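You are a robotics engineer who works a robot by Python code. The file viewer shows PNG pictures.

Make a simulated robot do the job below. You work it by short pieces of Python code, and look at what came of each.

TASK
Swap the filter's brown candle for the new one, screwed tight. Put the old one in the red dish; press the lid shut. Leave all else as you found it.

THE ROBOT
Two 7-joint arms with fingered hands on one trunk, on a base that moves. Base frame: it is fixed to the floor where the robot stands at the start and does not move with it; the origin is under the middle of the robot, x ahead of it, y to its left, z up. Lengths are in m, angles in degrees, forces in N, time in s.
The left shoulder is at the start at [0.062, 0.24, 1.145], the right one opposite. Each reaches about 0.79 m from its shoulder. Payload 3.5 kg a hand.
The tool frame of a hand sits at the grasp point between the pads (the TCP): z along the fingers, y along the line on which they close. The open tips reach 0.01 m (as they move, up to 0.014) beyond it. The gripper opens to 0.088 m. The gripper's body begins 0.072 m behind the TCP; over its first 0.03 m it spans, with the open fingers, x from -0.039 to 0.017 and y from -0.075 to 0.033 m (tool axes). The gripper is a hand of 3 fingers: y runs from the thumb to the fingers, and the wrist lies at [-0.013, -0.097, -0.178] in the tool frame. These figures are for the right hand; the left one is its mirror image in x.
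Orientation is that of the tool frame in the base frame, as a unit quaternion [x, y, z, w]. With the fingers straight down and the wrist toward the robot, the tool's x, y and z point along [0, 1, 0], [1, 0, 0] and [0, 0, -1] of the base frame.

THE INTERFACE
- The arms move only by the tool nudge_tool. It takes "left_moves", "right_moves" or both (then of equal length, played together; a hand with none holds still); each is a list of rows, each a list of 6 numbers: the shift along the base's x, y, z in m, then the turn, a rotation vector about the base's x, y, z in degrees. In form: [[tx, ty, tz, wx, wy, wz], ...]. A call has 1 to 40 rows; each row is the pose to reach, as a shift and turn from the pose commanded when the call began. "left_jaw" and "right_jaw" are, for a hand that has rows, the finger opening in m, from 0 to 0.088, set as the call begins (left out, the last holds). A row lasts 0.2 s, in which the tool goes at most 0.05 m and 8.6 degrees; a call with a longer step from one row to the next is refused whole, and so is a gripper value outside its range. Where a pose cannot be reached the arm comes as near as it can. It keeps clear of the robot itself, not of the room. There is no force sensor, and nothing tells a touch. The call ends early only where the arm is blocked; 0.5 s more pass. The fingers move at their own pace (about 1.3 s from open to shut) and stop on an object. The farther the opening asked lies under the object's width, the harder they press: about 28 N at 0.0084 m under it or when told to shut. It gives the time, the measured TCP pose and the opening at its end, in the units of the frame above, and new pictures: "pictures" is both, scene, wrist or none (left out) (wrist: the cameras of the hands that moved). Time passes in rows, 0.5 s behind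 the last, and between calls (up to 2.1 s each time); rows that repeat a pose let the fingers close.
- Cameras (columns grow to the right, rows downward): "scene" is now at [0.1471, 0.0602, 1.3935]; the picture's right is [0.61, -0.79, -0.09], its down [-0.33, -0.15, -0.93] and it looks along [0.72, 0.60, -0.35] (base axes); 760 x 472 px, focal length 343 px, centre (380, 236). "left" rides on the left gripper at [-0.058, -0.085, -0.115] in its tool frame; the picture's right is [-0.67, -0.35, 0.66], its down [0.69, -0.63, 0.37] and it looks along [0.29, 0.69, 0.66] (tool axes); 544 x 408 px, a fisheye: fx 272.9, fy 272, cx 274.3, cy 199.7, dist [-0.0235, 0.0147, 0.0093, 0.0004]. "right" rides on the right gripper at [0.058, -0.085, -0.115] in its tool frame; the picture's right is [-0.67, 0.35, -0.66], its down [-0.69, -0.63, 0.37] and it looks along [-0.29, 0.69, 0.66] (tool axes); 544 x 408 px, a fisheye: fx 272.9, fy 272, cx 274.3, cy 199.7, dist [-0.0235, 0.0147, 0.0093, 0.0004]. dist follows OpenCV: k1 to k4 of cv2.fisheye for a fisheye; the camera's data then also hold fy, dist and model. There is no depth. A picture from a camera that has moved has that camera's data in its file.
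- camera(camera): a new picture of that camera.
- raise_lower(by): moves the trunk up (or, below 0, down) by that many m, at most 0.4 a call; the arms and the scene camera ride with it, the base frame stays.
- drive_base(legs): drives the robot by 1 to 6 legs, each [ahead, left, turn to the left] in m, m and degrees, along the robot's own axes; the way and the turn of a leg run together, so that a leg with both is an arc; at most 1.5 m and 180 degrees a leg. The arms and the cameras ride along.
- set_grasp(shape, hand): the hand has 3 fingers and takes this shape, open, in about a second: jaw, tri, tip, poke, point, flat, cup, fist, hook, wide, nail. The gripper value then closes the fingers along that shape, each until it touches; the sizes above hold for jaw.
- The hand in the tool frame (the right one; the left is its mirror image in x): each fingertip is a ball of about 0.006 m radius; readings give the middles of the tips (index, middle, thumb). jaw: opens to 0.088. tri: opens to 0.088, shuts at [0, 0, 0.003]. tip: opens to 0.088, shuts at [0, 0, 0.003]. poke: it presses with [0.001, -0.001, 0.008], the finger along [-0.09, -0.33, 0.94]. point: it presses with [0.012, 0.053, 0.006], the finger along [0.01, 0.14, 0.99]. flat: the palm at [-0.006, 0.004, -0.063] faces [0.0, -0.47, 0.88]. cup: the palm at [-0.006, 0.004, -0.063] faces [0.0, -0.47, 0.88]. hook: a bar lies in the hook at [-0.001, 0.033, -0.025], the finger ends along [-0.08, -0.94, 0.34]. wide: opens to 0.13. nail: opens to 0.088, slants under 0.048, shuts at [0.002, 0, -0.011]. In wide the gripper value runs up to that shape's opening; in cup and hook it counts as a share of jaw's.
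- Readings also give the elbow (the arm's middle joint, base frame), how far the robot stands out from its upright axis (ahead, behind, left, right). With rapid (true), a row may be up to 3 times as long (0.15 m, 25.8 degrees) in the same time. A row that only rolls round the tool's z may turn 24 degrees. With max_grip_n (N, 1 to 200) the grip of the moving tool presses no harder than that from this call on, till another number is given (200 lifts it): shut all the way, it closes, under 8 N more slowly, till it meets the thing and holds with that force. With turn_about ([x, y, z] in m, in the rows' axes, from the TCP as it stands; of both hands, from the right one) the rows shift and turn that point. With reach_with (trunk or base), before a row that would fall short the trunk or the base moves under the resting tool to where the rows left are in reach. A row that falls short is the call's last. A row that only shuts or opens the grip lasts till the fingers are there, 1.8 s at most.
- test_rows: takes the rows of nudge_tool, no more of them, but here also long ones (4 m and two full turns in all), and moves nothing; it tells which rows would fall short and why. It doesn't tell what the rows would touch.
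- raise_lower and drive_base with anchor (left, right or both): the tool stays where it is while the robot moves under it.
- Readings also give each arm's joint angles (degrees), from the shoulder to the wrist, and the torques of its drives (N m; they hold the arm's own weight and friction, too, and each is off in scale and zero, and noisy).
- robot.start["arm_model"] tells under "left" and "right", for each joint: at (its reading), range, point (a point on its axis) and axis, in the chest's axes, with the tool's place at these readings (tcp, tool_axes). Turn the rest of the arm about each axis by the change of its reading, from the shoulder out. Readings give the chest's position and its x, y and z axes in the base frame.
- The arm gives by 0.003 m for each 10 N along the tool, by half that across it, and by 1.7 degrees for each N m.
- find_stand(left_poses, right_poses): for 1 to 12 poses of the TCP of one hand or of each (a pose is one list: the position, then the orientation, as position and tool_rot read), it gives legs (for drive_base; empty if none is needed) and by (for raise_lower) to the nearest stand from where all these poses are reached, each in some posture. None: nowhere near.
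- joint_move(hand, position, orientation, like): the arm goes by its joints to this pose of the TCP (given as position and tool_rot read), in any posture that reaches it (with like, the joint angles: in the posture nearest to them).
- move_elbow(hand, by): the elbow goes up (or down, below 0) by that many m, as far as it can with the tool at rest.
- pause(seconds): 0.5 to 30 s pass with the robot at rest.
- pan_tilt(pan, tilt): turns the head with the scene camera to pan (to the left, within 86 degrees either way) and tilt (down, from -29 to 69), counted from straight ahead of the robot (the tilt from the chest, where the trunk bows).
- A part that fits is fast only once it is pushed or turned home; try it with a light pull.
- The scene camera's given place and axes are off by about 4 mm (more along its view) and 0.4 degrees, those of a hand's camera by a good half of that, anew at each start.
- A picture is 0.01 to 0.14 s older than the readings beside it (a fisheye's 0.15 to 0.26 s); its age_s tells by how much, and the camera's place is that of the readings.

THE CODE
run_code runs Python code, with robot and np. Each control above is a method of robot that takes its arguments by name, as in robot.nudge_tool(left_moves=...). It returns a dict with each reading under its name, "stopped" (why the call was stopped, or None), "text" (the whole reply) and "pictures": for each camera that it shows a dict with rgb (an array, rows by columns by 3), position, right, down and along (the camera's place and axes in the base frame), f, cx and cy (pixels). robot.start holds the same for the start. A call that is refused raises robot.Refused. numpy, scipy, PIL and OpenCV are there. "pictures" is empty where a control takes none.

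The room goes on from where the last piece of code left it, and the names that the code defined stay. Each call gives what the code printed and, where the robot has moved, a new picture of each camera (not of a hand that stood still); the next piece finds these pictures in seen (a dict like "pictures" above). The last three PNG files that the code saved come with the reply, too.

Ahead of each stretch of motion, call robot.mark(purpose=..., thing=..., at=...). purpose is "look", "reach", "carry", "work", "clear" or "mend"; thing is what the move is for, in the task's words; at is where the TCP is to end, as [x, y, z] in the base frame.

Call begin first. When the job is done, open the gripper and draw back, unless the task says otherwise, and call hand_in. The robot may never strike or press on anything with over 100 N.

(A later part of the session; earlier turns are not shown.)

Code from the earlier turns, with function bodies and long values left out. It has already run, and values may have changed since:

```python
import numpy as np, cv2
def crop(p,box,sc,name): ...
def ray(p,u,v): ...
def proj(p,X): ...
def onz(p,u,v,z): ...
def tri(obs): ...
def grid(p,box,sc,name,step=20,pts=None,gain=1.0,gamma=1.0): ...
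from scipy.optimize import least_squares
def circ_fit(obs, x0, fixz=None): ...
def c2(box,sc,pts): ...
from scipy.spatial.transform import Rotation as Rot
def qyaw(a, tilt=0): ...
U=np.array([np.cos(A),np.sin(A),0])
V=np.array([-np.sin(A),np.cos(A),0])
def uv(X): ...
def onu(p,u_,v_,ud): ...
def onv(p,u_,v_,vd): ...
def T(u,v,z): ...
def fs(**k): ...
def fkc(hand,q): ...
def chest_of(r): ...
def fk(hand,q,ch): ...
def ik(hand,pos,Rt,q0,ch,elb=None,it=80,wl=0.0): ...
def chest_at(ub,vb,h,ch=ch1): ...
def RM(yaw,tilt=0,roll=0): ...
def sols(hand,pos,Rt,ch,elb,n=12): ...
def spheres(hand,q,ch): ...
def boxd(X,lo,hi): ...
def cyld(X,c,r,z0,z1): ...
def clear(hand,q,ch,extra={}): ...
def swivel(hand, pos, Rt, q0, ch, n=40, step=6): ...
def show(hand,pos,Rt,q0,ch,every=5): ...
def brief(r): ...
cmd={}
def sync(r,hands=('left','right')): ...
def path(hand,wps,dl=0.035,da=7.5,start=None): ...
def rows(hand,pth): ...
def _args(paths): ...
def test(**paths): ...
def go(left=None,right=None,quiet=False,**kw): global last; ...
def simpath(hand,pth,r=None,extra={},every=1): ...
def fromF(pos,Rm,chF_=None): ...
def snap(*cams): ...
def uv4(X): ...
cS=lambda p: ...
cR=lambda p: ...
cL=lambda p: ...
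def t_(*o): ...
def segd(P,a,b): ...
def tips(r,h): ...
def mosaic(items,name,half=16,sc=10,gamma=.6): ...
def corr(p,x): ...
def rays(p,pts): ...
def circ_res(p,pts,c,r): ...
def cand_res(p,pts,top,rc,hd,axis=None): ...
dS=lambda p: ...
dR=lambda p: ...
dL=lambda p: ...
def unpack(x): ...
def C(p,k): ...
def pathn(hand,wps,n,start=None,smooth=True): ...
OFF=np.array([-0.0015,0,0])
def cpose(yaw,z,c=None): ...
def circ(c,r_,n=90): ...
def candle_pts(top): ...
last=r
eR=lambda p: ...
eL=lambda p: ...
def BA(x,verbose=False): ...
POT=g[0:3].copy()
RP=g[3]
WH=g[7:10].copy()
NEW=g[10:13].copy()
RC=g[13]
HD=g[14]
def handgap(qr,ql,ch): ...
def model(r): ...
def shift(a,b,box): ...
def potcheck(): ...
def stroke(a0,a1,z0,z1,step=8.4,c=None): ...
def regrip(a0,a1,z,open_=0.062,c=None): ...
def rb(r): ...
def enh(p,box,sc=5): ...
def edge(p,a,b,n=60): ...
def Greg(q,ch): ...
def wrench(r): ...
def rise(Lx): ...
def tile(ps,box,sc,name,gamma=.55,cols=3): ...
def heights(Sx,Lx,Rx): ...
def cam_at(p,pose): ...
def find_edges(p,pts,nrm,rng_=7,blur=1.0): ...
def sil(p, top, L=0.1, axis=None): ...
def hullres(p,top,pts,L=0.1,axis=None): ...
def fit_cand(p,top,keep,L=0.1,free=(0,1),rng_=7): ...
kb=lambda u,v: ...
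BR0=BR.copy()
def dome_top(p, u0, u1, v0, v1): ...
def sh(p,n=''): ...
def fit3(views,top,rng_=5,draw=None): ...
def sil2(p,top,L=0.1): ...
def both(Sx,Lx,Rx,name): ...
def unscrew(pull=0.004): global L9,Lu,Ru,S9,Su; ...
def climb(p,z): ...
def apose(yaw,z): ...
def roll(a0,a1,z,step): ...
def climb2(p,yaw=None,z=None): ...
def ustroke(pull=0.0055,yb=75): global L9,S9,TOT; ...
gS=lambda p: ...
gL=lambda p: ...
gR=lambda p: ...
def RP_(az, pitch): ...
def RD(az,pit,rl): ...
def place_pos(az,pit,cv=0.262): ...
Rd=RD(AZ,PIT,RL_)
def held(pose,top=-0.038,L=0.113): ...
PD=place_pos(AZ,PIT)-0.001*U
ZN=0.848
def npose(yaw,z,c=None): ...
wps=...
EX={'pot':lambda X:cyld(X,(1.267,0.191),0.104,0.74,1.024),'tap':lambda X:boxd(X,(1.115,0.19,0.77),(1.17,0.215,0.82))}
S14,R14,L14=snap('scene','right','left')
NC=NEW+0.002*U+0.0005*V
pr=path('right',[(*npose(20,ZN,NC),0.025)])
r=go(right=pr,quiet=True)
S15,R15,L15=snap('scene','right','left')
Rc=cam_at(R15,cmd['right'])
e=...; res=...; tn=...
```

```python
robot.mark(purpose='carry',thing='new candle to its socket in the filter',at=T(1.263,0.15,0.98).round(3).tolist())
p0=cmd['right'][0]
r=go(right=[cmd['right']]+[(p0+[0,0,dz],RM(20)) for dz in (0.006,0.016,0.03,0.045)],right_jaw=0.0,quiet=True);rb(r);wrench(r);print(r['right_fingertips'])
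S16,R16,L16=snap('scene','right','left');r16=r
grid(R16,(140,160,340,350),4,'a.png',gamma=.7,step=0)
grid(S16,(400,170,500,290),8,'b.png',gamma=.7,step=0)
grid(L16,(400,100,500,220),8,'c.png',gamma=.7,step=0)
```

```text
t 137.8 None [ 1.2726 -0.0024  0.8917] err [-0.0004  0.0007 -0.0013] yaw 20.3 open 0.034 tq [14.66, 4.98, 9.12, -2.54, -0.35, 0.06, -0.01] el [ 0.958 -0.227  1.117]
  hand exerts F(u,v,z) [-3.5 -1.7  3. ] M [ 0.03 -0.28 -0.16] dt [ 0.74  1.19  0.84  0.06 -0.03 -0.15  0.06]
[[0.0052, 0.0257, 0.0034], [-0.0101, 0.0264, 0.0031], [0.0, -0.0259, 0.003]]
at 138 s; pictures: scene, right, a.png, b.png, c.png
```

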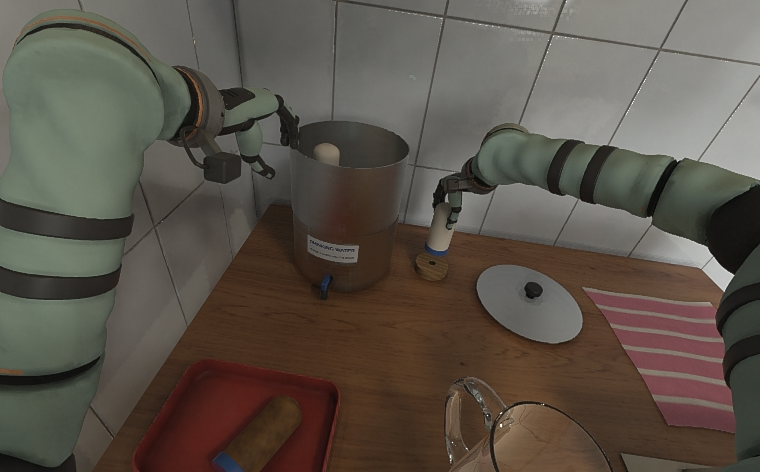

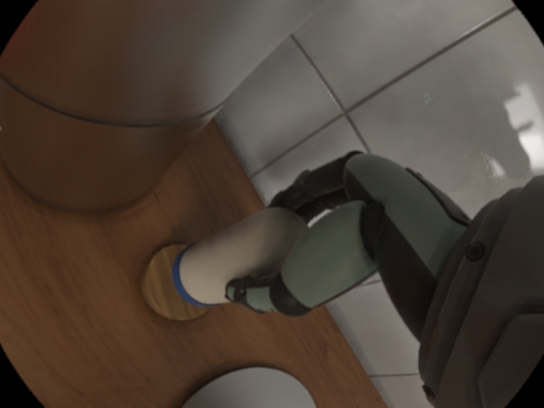

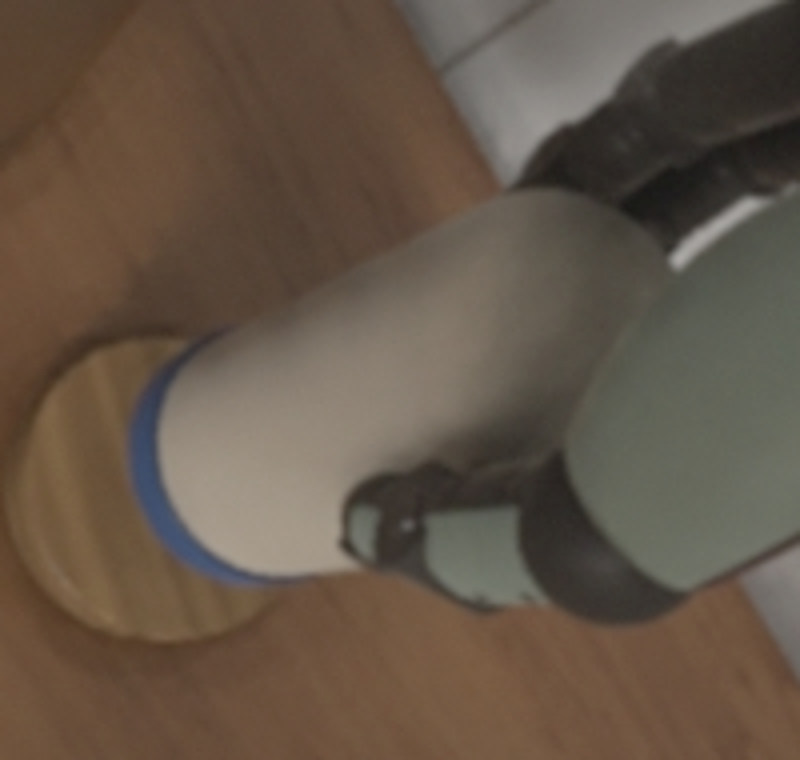

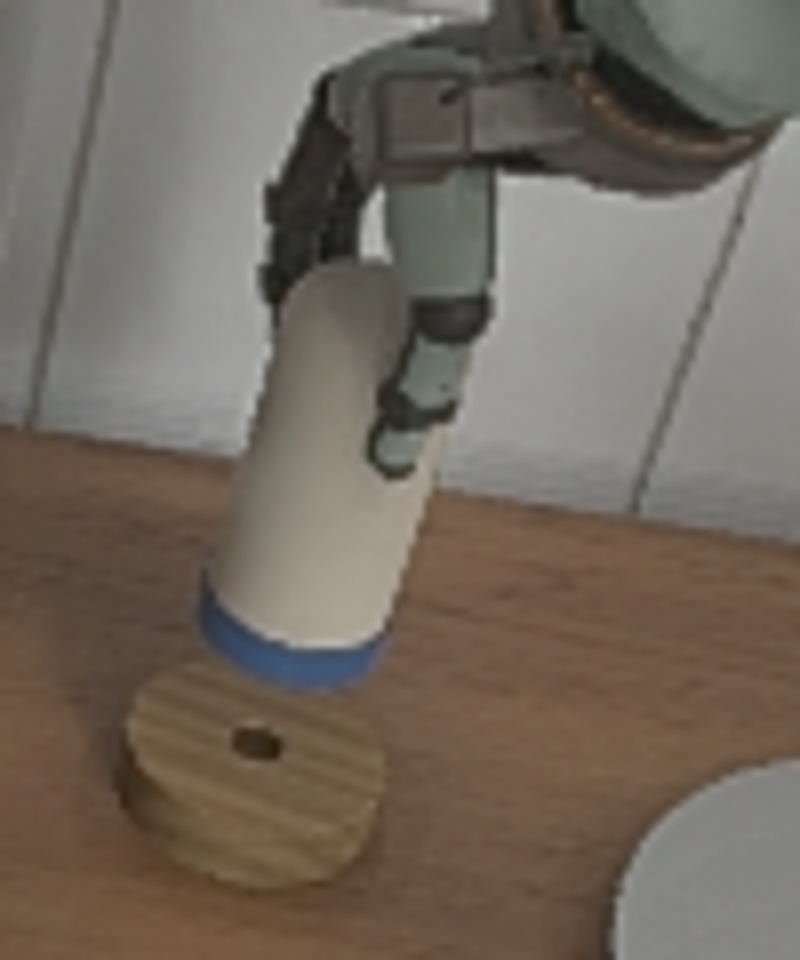

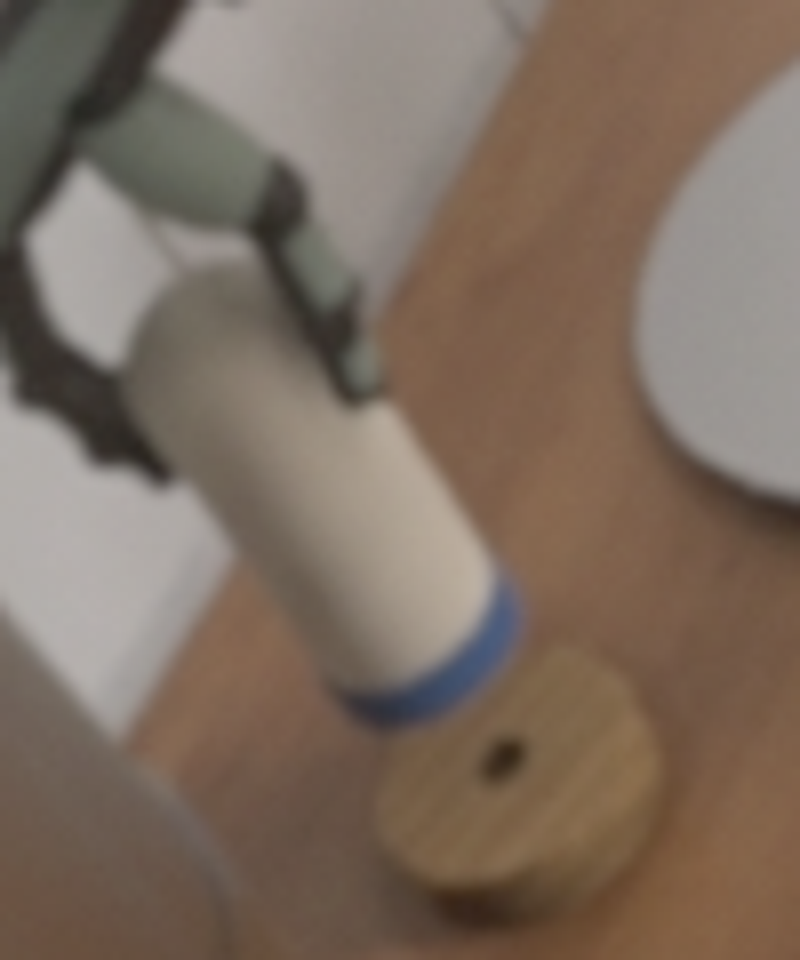

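```python
wps=[(T(1.255,-0.002,1.02),RM(20)),(T(1.245,0.02,1.10),RM(21)),(T(1.243,0.05,1.135),RM(22),0.03),(T(1.246,0.11,1.138),RM(24),0.035),(T(1.25,0.145,1.132),RM(25),0.02)]
pr=path('right',wps,dl=0.04)
test(right=pr);simpath('right',pr,every=3)
r=go(right=pr)
```

```text
TEST {'right': 13} every row is in reach
0 [111.  85. -97.  79. 105. -59.  49.] 0.0 el [ 0.961 -0.23   1.127] {'jug': (0.033, 'sh'), 'card': (0.058, 'up')}
3 [121.  86. -94.  77. 113. -75.  50.] 0.0 el [ 0.951 -0.23   1.156] {'jug': (0.037, 'sh'), 'card': (0.074, 'up')}
6 [129.  80. -92.  68. 120. -88.  50.] 0.0 el [ 0.952 -0.201  1.183] {'jug': (0.039, 'sh')}
9 [132.  68. -91.  55. 123. -92.  49.] 0.0 el [ 0.959 -0.14   1.2  ] {'jug': (0.04, 'sh')}
12 [131.  55. -90.  41. 124. -91.  46.] 0.0 el [ 0.962 -0.073  1.197] {'jug': (0.04, 'sh')}
t 140.9 stopped None
left uv [1.078  0.255  1.0661] yaw -19.7 z [ 0.472 -0.157 -0.868] open 0.0358 q [86.6, -1.3, -3.2, 85.6, 58.0, -98.1, 27.1] el [0.744 0.354 0.944] tq [14.76, 1.01, 1.24, 3.35, 0.02, 0.5, 0.0]
    clear {'wallL': (0.033, 'el')}
right uv [1.2505 0.1459 1.1308] yaw 24.9 z [-0.003 -0.    -1.   ] open 0.0338 q [130.2, 55.9, -88.8, 42.1, 123.1, -92.0, 46.7] el [ 0.958 -0.075  1.2  ] tq [18.27, 2.64, 6.42, -2.51, -0.35, 0.02, -0.02]
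    clear {'jug': (0.042, 'sh')}
base [0.477 0.039 0.   ] 29.8 chest [0.4955, 0.1991, 1.0403] [0.777, 0.26, 0.313, 0.406]
at 141 s; pictures: scene, right
```

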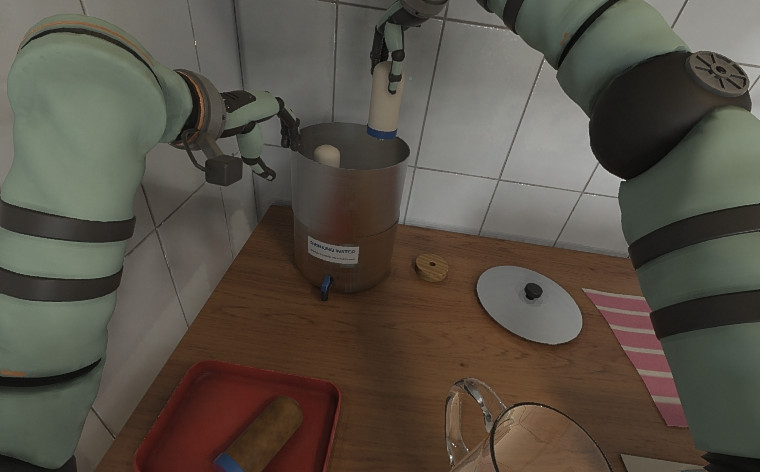

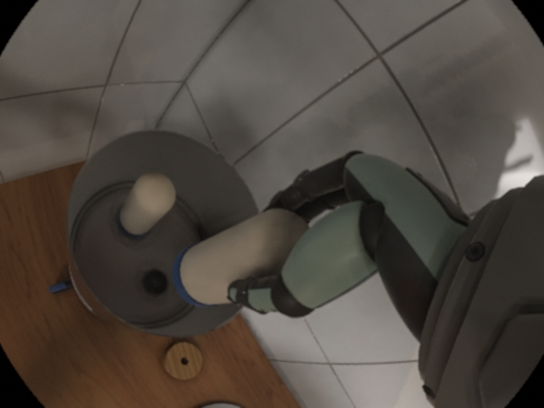

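```python
S17,R17,L17=snap('scene','right','left');r17=last
grid(S17,(300,40,460,200),6,'a.png',gamma=.7,step=0)
grid(R17,(60,120,330,380),4,'b.png',gamma=.55,step=0)
grid(L17,(220,50,390,210),6,'c.png',gamma=.7,step=0)
```

```text
at 141 s; pictures: a.png, b.png, c.png
```

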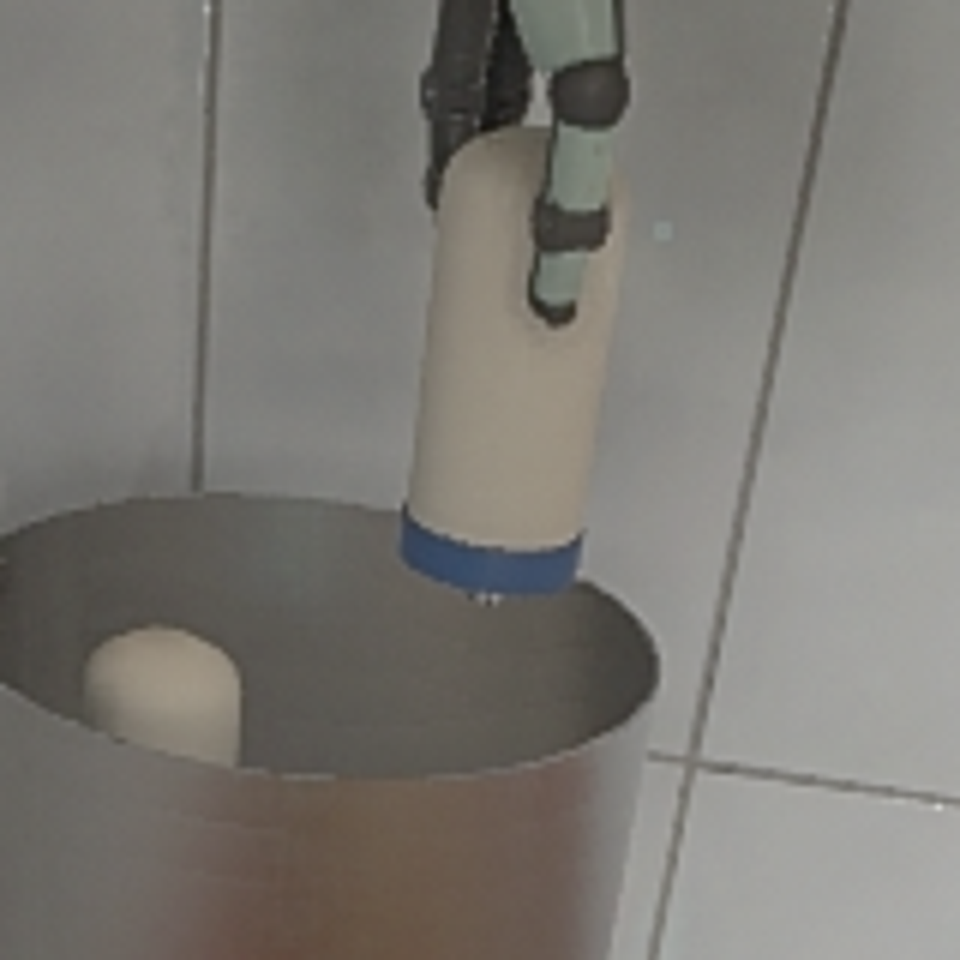

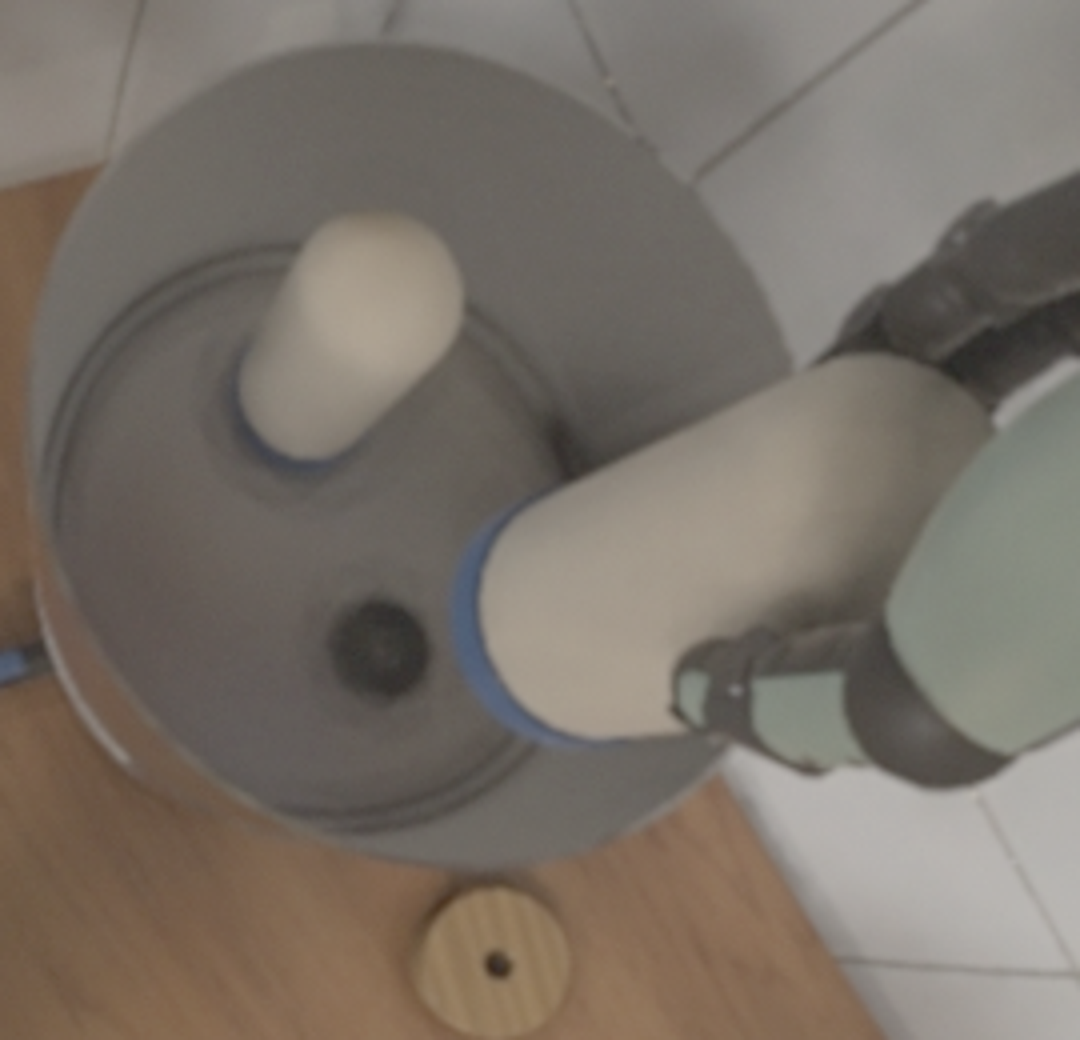

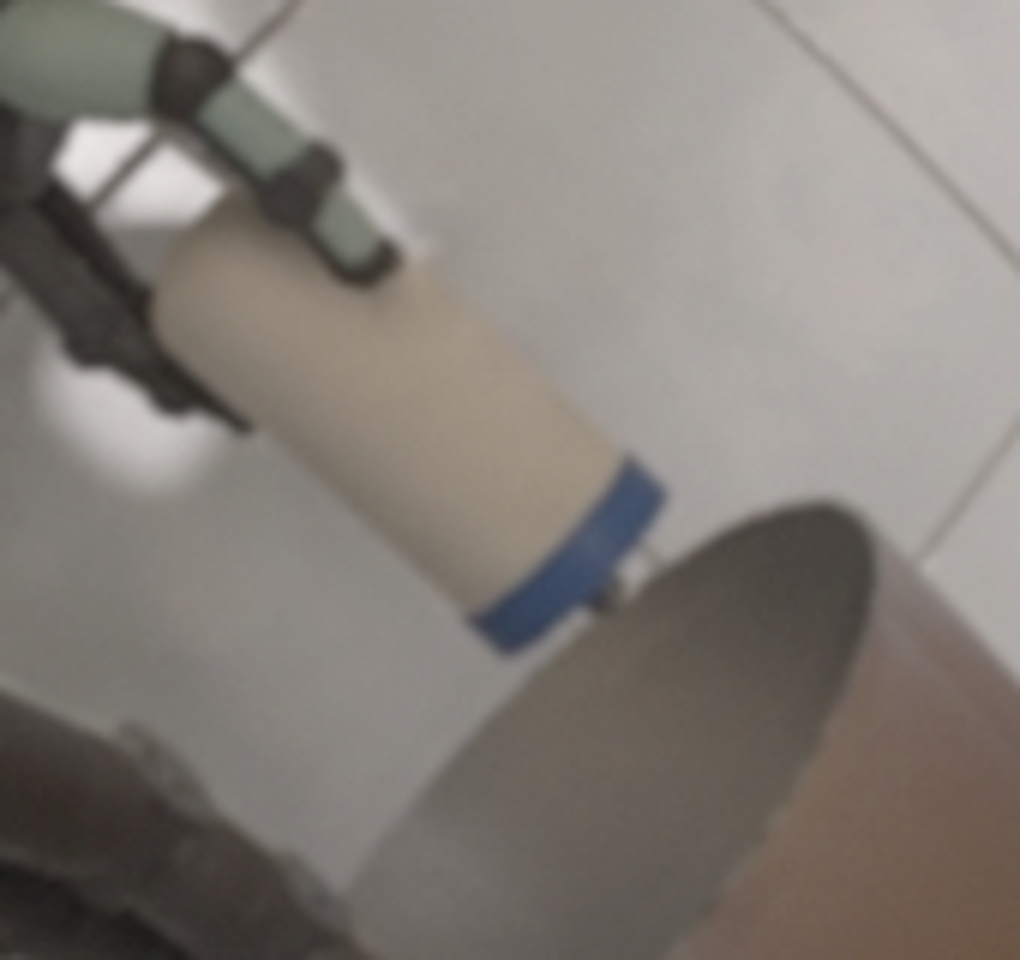

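```python
hS=lambda p:c2((300,40),6,p);hL=lambda p:c2((220,50),6,p);hR=lambda p:c2((60,120),4,p)
OB={'S':dict(p=C(S17,'s'),
  side=hS([(438,215),(430,300),(420,400),(411,495),(628,215),(615,300),(600,410),(586,520),(452,158),(485,133),(520,126)]),
  cb=hS([(404,557),(430,577),(490,594),(545,595),(573,583)]),ct=hS([(420,523),(490,548),(560,549)]),
  rim=hS([(0,542),(100,505),(210,492),(350,502),(590,585),(640,623),(660,665),(630,720),(520,768),(380,782),(240,768),(100,732)]),
  white=hS([(85,690),(105,648),(160,626),(215,645),(241,690),(238,745)])),
 'L':dict(p=C(L17,'l'),side=hL([(420,265),(500,338),(570,402),(620,450),(270,440),(350,515),(420,577),(465,616),(153,300),(175,245),(225,200)]),
  cb=hL([(664,500),(640,540),(590,592),(545,635),(515,656)]),ct=hL([(595,505),(540,570),(490,615)]),
  rim=hL([(350,890),(480,735),(600,620),(720,535),(810,502),(860,520),(877,570),(850,690),(800,775),(700,925)])),
 'R':dict(p=C(R17,'r'),side=hR([(560,487),(660,440),(760,392),(830,360),(880,353),(940,370),(990,408),(660,735)]),
  wb=hR([(480,600),(490,545),(515,512),(495,665),(540,718),(600,738)]),cb=hR([(452,610),(462,555),(490,520),(470,680),(510,728),(570,748)]),
  white=hR([(300,250),(335,217),(380,210),(430,228),(465,290),(445,350),(400,395),(350,440),(270,320)]),wfoot=hR([(241,385),(255,430),(300,459)]),
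  rim=hR([(30,400),(50,270),(105,170),(220,80),(380,42),(540,80),(690,185),(770,310),(720,765),(620,838),(490,868),(340,835),(230,785),(130,700),(55,560)]),sock=hR([(379,649)]))}
def ring_res(p,pts,c,ax,r_):
    Ra=Rot.align_vectors([ax],[[0,0,1]])[0].as_matrix();q=proj(p,circ([0,0,0],r_,240)@Ra.T+c);q=np.vstack([q,q[:1]])
    a=q[:-1];ab=q[1:]-a;out=[]
    for w in pts:
        t=np.clip(((w-a)*ab).sum(1)/(ab*ab).sum(1),0,1);d=w-(a+t[:,None]*ab);i=np.argmin((d*d).sum(1))
        out.append((ab[i,0]*d[i,1]-ab[i,1]*d[i,0])/np.linalg.norm(ab[i]))
    return np.array(out)
Z=np.array([0,0,1.])
def geo(x):
    pot=np.array([x[0],x[1],POT[2]]);d=Rot.from_euler('z',x[2]*10).as_matrix()@((WH-BR0)*[1,1,0])/2
    ax=np.array([x[6]*10,x[7]*10,1.]);ax/=np.linalg.norm(ax)
    return pot,np.r_[(pot+d)[:2],1.0086],np.r_[(pot-d)[:2],1.0086-x[9]],x[3:6],ax
def FJ(x,verbose=False):
    pot,wh,sock,top,ax=geo(x);L1,L2,rcol=x[8:11];out={};cn=x[11:].reshape(3,6)
    out['prior']=np.r_[(cn/np.r_[[.0012]*3,[.0025]*3]).ravel(),(rcol-.025)/.001]
    for k,(n,o_) in enumerate(OB.items()):
        p=corr(o_['p'],cn[k])
        out[n+'side']=cand_res(p,o_['side'],top,RC,HD,ax)/.5
        out[n+'cb']=ring_res(p,o_['cb'],top-ax*L2,ax,rcol)/.5
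        if 'ct' in o_: out[n+'ct']=ring_res(p,o_['ct'],top-ax*L1,ax,RC+.0003)/.7
        if 'wb' in o_: out[n+'wb']=ring_res(p,o_['wb'],top-ax*L1,ax,RC)/.5
        out[n+'rim']=ring_res(p,o_['rim'],pot,Z,RP)/.8
        if 'white' in o_: out[n+'white']=cand_res(p,o_['white'],wh,RC,HD)/.5
        if 'wfoot' in o_: out[n+'wf']=ring_res(p,o_['wfoot'],wh-Z*L1,Z,RC)/.5
        if 'sock' in o_: out[n+'sock']=(proj(p,sock)[0]-o_['sock'][0])/.3
    if verbose: print({k:round(float(np.sqrt((v**2).mean())),2) for k,v in out.items()})
    return np.concatenate(list(out.values()))
x0=np.r_[POT[:2],0,cmd['right'][0]+[0,0,.034],0,0,.0995,.1115,.025,np.zeros(18)]
def njac(f,h=1e-4): return lambda x:np.stack([(f(x+d)-f(x-d))/(2*h) for d in np.eye(len(x))*h],1)
oj=least_squares(FJ,x0,jac=njac(FJ),x_scale=.001,loss='soft_l1',max_nfev=15);FJ(oj.x,True)
pot,wh,sock,top,ax=geo(oj.x);L1,L2=oj.x[8:10]
print('pot',uv4(pot),'rot',np.degrees(oj.x[2]*10).round(1),'white',uv4(wh),'sock',uv4(sock),'L',oj.x[8:11].round(4))
tipc=top-ax*(L2+0.009);print('top',uv4(top),'axis',uv4(ax),'tilt',np.degrees(np.arccos(ax[2])).round(2),'tip',uv4(tipc),'cmd',uv4(cmd['right'][0]))
print((oj.x[11:].reshape(3,6)*1000).round(1))
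Lc=corr(OB['L']['p'],oj.x[17:23]);print('stem px',proj(Lc,tipc),hL([(608,597)]))
print('tip->sock',uv4(sock-tipc))
```

```text
{'prior': 0.48, 'Sside': 0.96, 'Scb': 0.93, 'Sct': 0.54, 'Srim': 0.47, 'Swhite': 0.61, 'Lside': 0.79, 'Lcb': 0.44, 'Lct': 0.56, 'Lrim': 0.43, 'Rside': 1.22, 'Rcb': 0.58, 'Rwb': 1.05, 'Rrim': 1.14, 'Rwhite': 1.63, 'Rwf': 0.77, 'Rsock': 0.77}
pot [1.2682 0.1932 1.0228] rot -2.2 white [1.2746 0.2364 1.0086] sock [1.2618 0.15   0.9006] L [0.0974 0.108  0.0252]
top [1.2517 0.1415 1.1636] axis [ 0.0231 -0.0182  0.9996] tilt 1.68 tip [1.249  0.1436 1.0466] cmd [1.25  0.145 1.132]
[[-0.1 -0.7  0.4  1.  -0.6  1. ]
 [-1.6 -0.6 -0.8  0.8 -1.1 -0.5]
 [-0.4  0.7  0.2 -0.   1.2 -0.8]]
stem px [[321.65115862 149.48391128]] [array([320.83333333, 149.        ])]
tip->sock [ 0.0128  0.0065 -0.146 ]
at 141 s; pictures: none, as the robot has not moved
```

```python
P_,R_=cmd['right'];TIP_T=R_.T@(tipc-P_);AX_T=R_.T@ax;print(TIP_T.round(4),AX_T.round(4))
RAL=Rot.align_vectors([[0,0,-1]],[AX_T])[0].as_matrix()
def hpose(yaw,tip): Rm=RM(yaw)@RAL;return (np.array(tip)-Rm@TIP_T,Rm)
SOCK=sock.copy()
pr=path('right',[(*hpose(25,SOCK+[0,0,0.09]),0.03),(*hpose(25,SOCK+[0,0,0.025]),0.03),(*hpose(25,SOCK+[0,0,0.010]),0.01)])
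test(right=pr)
r=go(right=pr+[pr[-1]],quiet=True);rb(r);wrench(r)
S18,R18,L18=snap('scene','right','left');r18=r
Rc=cam_at(R18,cmd['right'])
tp=SOCK+[0,0,0.010]
Mp=np.vstack([circ(pot,RP),circ(wh-Z*L1,RC,24),circ(wh-Z*HD,RC,24),circ(tp+Z*.009,.0252,30),circ(SOCK,.016,20)])
grid(R18,(0,20,420,408),3,'a.png',gamma=.55,step=0,pts=proj(Rc,Mp))
grid(R18,(0,20,420,408),3,'b.png',gamma=.55,step=0)
```

```text
[-0.0009 -0.0015  0.0854] [-0.0263  0.0132 -0.9996]
TEST {'right': 7} every row is in reach
t 142.7 None [1.2611 0.1535 0.9951] err [ 0.0003  0.0005 -0.0009] yaw 25.0 open 0.0335 tq [18.2, 4.99, 8.35, -3.0, -0.42, -0.07, 0.0] el [ 0.981 -0.114  1.152]
  hand exerts F(u,v,z) [-2.7 -2.6  3.3] M [ 0.09 -0.08 -0.1 ] dt [ 1.3   1.35  1.05 -0.29 -0.05 -0.24  0.06]
at 143 s; pictures: scene, right, a.png, b.png
```

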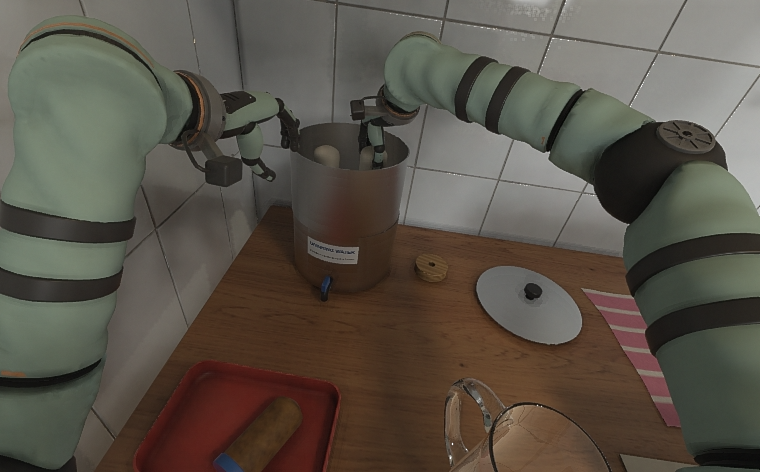

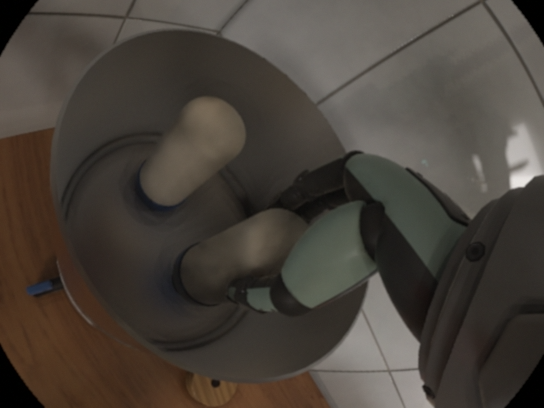

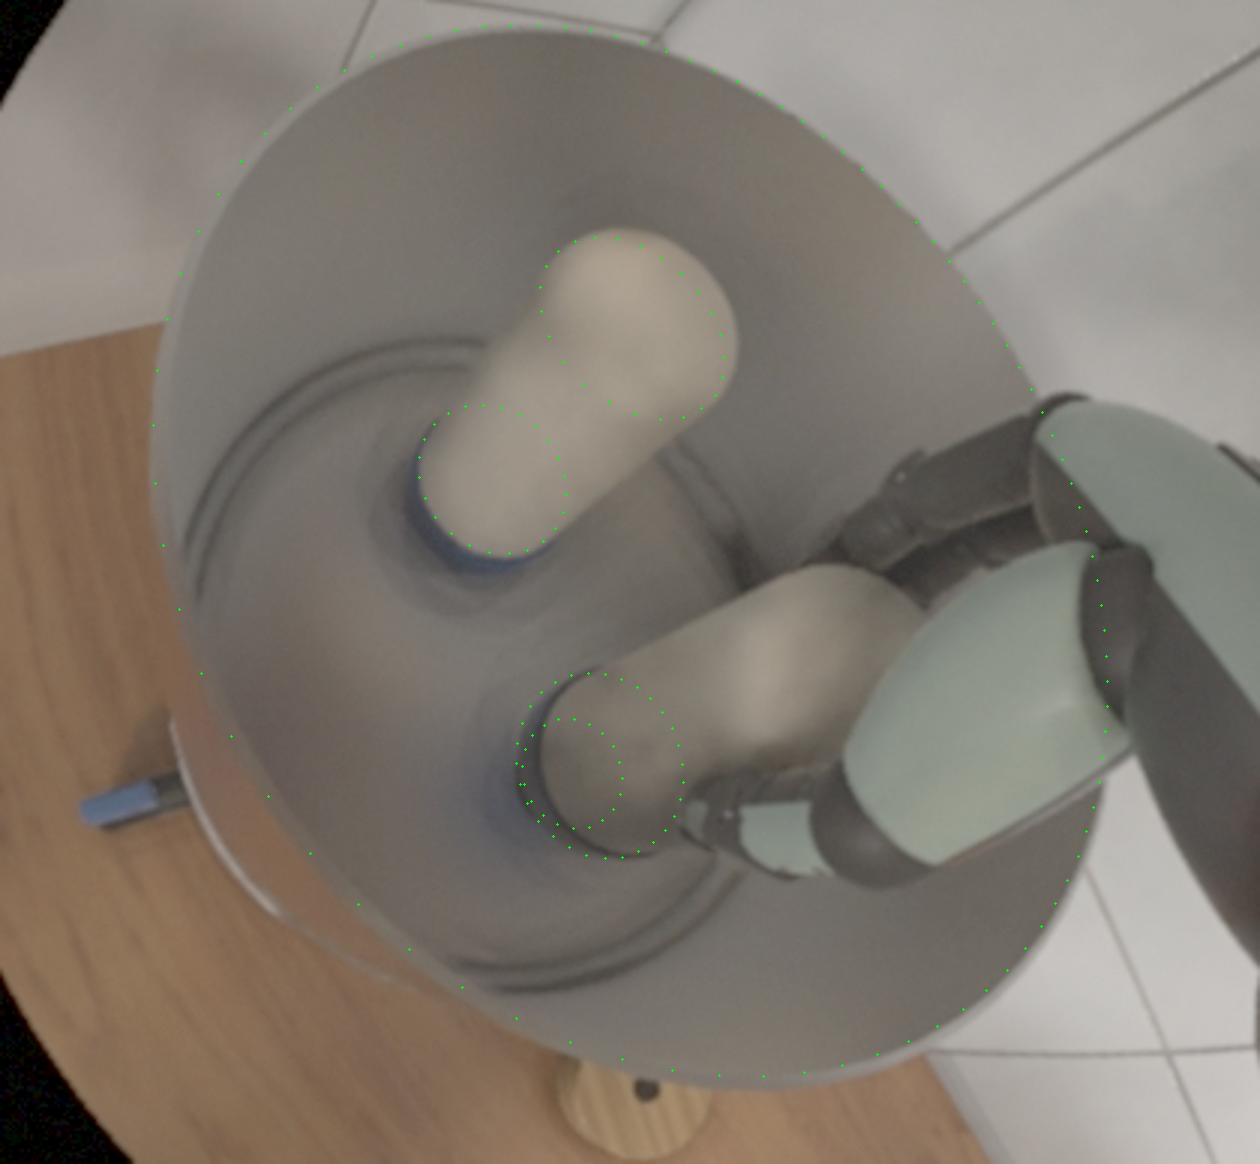

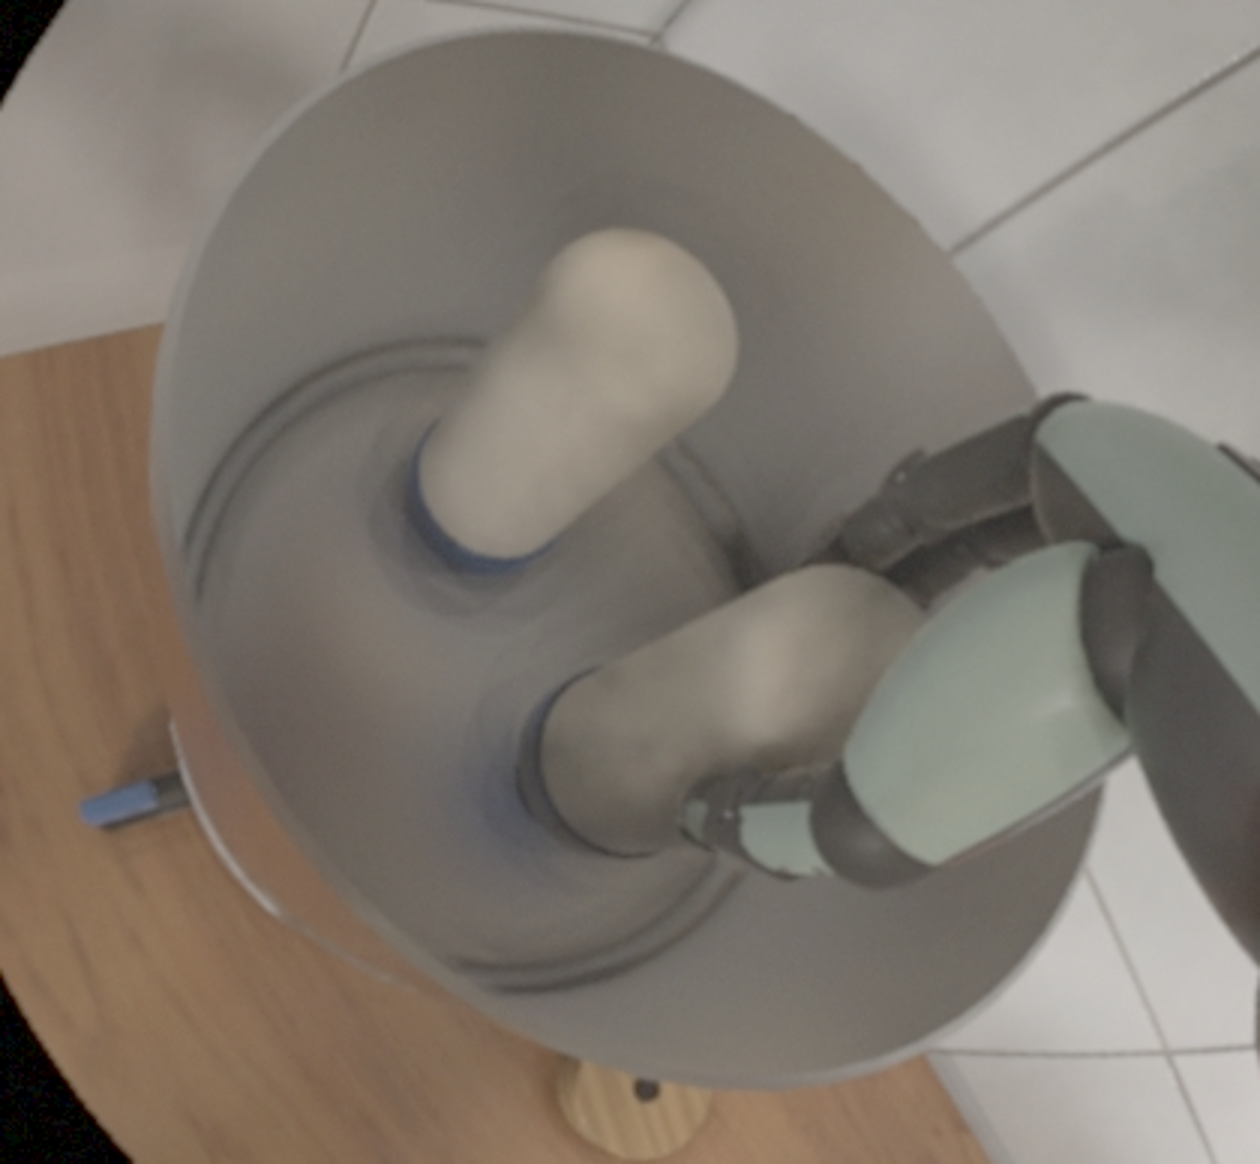

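```python
iR=lambda p:c2((0,20),3,p)
R17c=corr(OB['R']['p'],oj.x[23:29])
ring17=hR([(45,470),(100,335),(200,263),(280,245),(530,372),(350,832),(450,805),(520,755)])
O18=dict(white=iR([(545,275),(575,242),(620,228),(680,247),(725,295),(739,345),(720,398),(660,447),(590,508),(510,325),(465,385)]),
 wfoot=iR([(419,475),(430,512),(460,545),(500,558),(535,548)]),
 ring=iR([(187,545),(220,460),(300,380),(380,347),(460,340),(720,500),(530,991),(620,972),(700,922),(738,880)]),
 rim=iR([(152,450),(175,300),(230,175),(345,72),(520,27),(660,45),(800,118),(950,252),(1030,380),(1100,800),(1060,930),(920,1055),(770,1091),(600,1063),(440,985),(300,850),(200,680)]),
 cb=iR([(519,770),(524,728),(545,692),(530,815),(565,845),(605,858)]),wb=iR([(541,750),(550,708),(575,680),(553,803),(590,842),(630,854)]),
 side=iR([(640,648),(720,610),(790,574),(835,564),(885,577),(920,605)]))
def F18(x,verbose=False):
    p=corr(Rc,x[:6]);top_=hpose_top+np.r_[x[6:9]];out={}
    out['prior']=np.r_[x[:6]/np.r_[[.0015]*3,[.003]*3],x[6:9]/[.003,.003,.0012]]
    out['r17']=ring_res(R17c,ring17,np.r_[pot[:2]+x[11:13],x[9]],Z,x[10])/.5
    out['ring']=ring_res(p,O18['ring'],np.r_[pot[:2]+x[11:13],x[9]],Z,x[10])/.5
    out['white']=cand_res(p,O18['white'],wh,RC,HD)/.7;out['wf']=ring_res(p,O18['wfoot'],wh-Z*L1,Z,RC)/.4
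    out['rim']=ring_res(p,O18['rim'],pot,Z,RP)/1.5
    out['cb']=ring_res(p,O18['cb'],top_-Z*L2,Z,.0252)/.7;out['wb']=ring_res(p,O18['wb'],top_-Z*L1,Z,RC)/.4;out['side']=cand_res(p,O18['side'],top_,RC,HD)/.7
    if verbose: print({k:round(float(np.sqrt((v**2).mean())),2) for k,v in out.items()})
    return np.concatenate(list(out.values()))
hpose_top=tp+Z*(L2+.009)
o18=least_squares(F18,np.r_[np.zeros(9),.905,.098,0,0],jac=njac(F18),x_scale=.001,loss='soft_l1',max_nfev=15);F18(o18.x,True)
print('cam',(o18.x[:6]*1000).round(1),'candle offset',uv4(o18.x[6:9]),'ring',o18.x[9:].round(4))
```

```text
{'prior': 0.5, 'r17': 0.95, 'ring': 1.27, 'white': 0.79, 'wf': 1.4, 'rim': 0.7, 'cb': 0.95, 'wb': 0.75, 'side': 0.44}
cam [-1.2 -1.1  1.2  0.6  1.4  0.5] candle offset [ 0.0005  0.001  -0.0001] ring [ 9.006e-01  9.950e-02 -1.200e-03 -6.000e-04]
at 143 s; pictures: none, as the robot has not moved
```

```python
SK=SOCK-0.0005*U-0.0009*V
pr=[hpose(25,SK+[0,0,dz]) for dz in (0.005,0.001,-0.002,-0.0045,-0.006,-0.006)]
r=go(right=pr,quiet=True);rb(r);wrench(r)
S19,R19,L19=snap('scene','right','left')
tile([R18,R19],(120,170,330,330),3.6,'a.png',cols=2)
grid(S19,(290,100,420,190),8,'b.png',gamma=.7,step=0)
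Rc=cam_at(R19,cmd['right'])
print(shift(R18,R19,(165,230,215,310)),shift(R18,R19,(250,200,300,250)))
```

```text
t 144.0 None [1.2609 0.1537 0.9819] err [0.0006 0.0016 0.0019] yaw 25.0 open 0.0335 tq [15.06, 3.25, 7.74, -2.42, -0.04, -0.19, -0.05] el [ 0.982 -0.115  1.15 ]
  hand exerts F(u,v,z) [-1.6 -0.4 -1.2] M [-0.13  0.22 -0.06] dt [-1.83 -0.45  0.36  0.42  0.33 -0.36  0.01]
([0.699999988079071, 0.20000000298023224], 0.93) ([1.2000000476837158, -0.30000001192092896], 0.97)
at 144 s; pictures: scene, right, a.png, b.png
```

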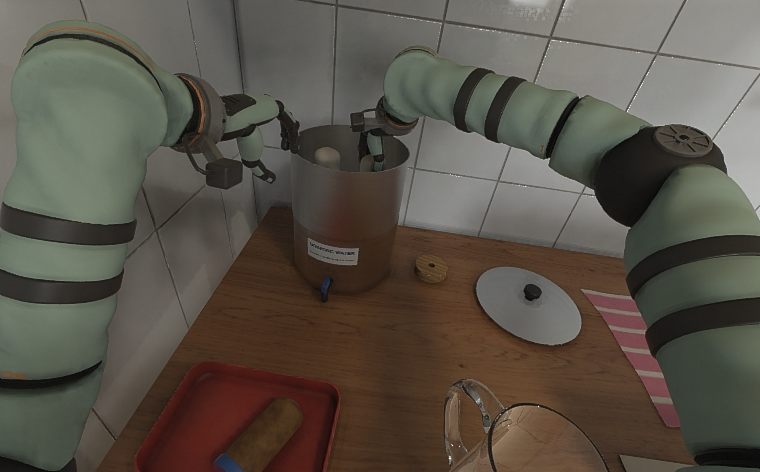

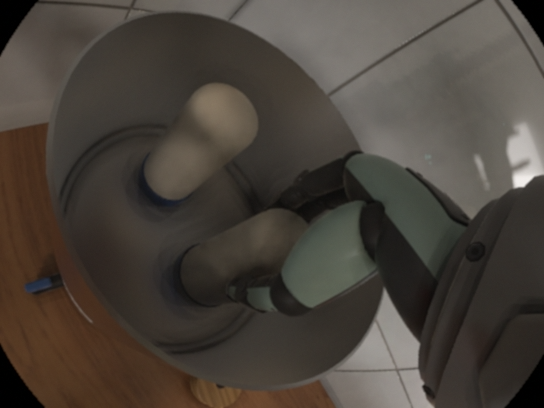

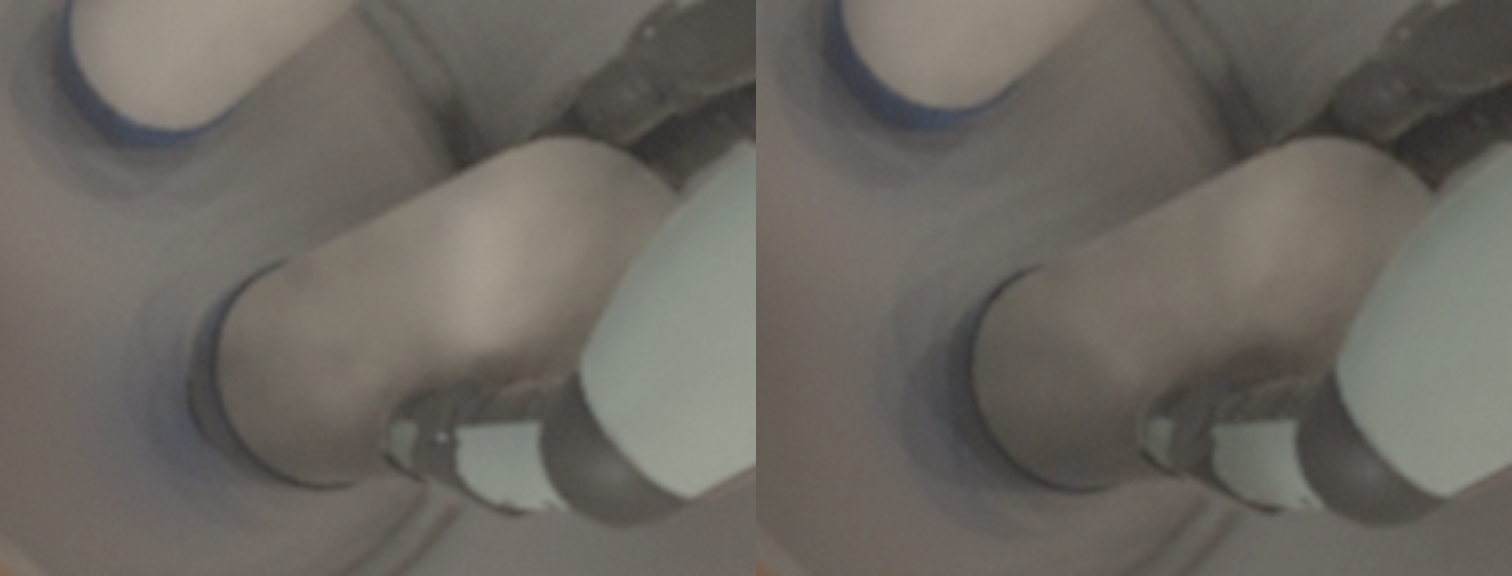

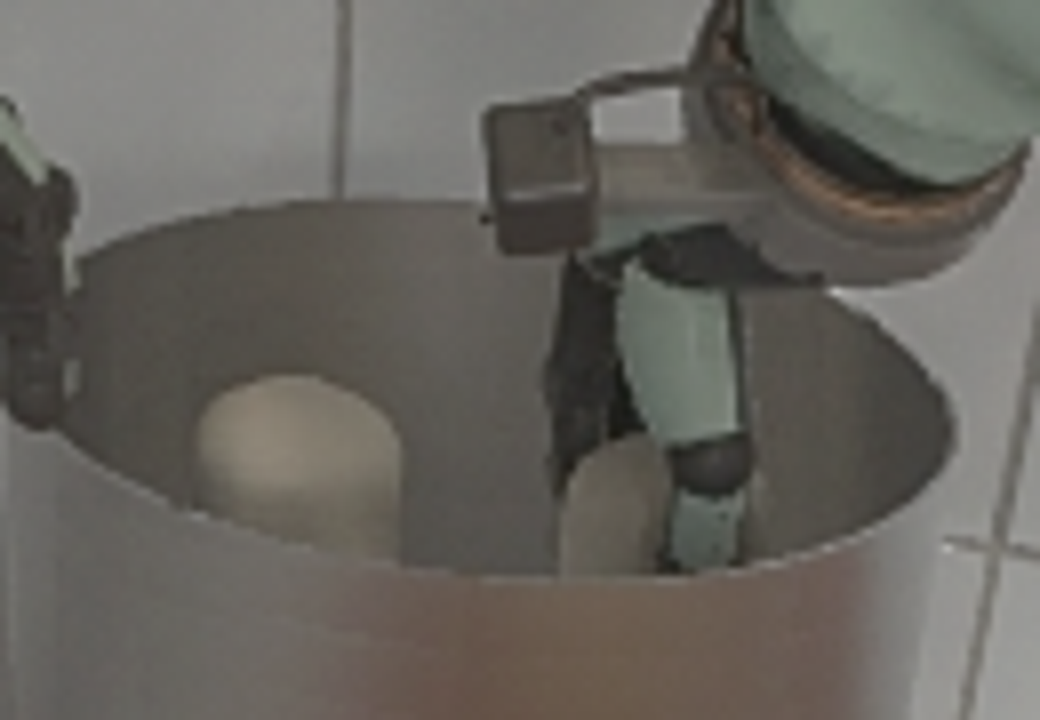

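```python
robot.mark(purpose='work',thing='new candle: screw in tight',at=hpose(-36,SK+[0,0,-0.0075])[0].round(3).tolist())
pr=[hpose(a,SK+[0,0,-0.0075]) for a in np.linspace(25,-36,9)[1:]]
test(right=pr)
r=go(right=pr,quiet=True);rb(r);wrench(r);potcheck()
S20,R20=snap('scene','right')
grid(R20,(0,100,400,408),3,'a.png',gamma=.55,step=0)
TIN=61
```

```text
TEST {'right': 8} every row is in reach
t 146.1 None [1.265  0.1534 0.9809] err [0.0015 0.0019 0.0024] yaw -35.8 open 0.0339 tq [16.02, 4.65, 4.56, -2.65, -0.06, -0.38, -0.07] el [0.961 0.014 1.14 ]
  hand exerts F(u,v,z) [-3.9 -1.8 -4.1] M [ 0.23 -0.38  0.14] dt [-2.74 -0.02  1.12  1.43  0.49 -0.07 -0.01]
left cam: label ([-0.800000011920929, -0.10000000149011612], 0.99) tap ([-0.800000011920929, -0.10000000149011612], 0.96) white ([-0.20000000298023224, -0.30000001192092896], 0.95) ref new candle ([-25.0, 16.2], 0.55)
at 146 s; pictures: scene, right, a.png
```

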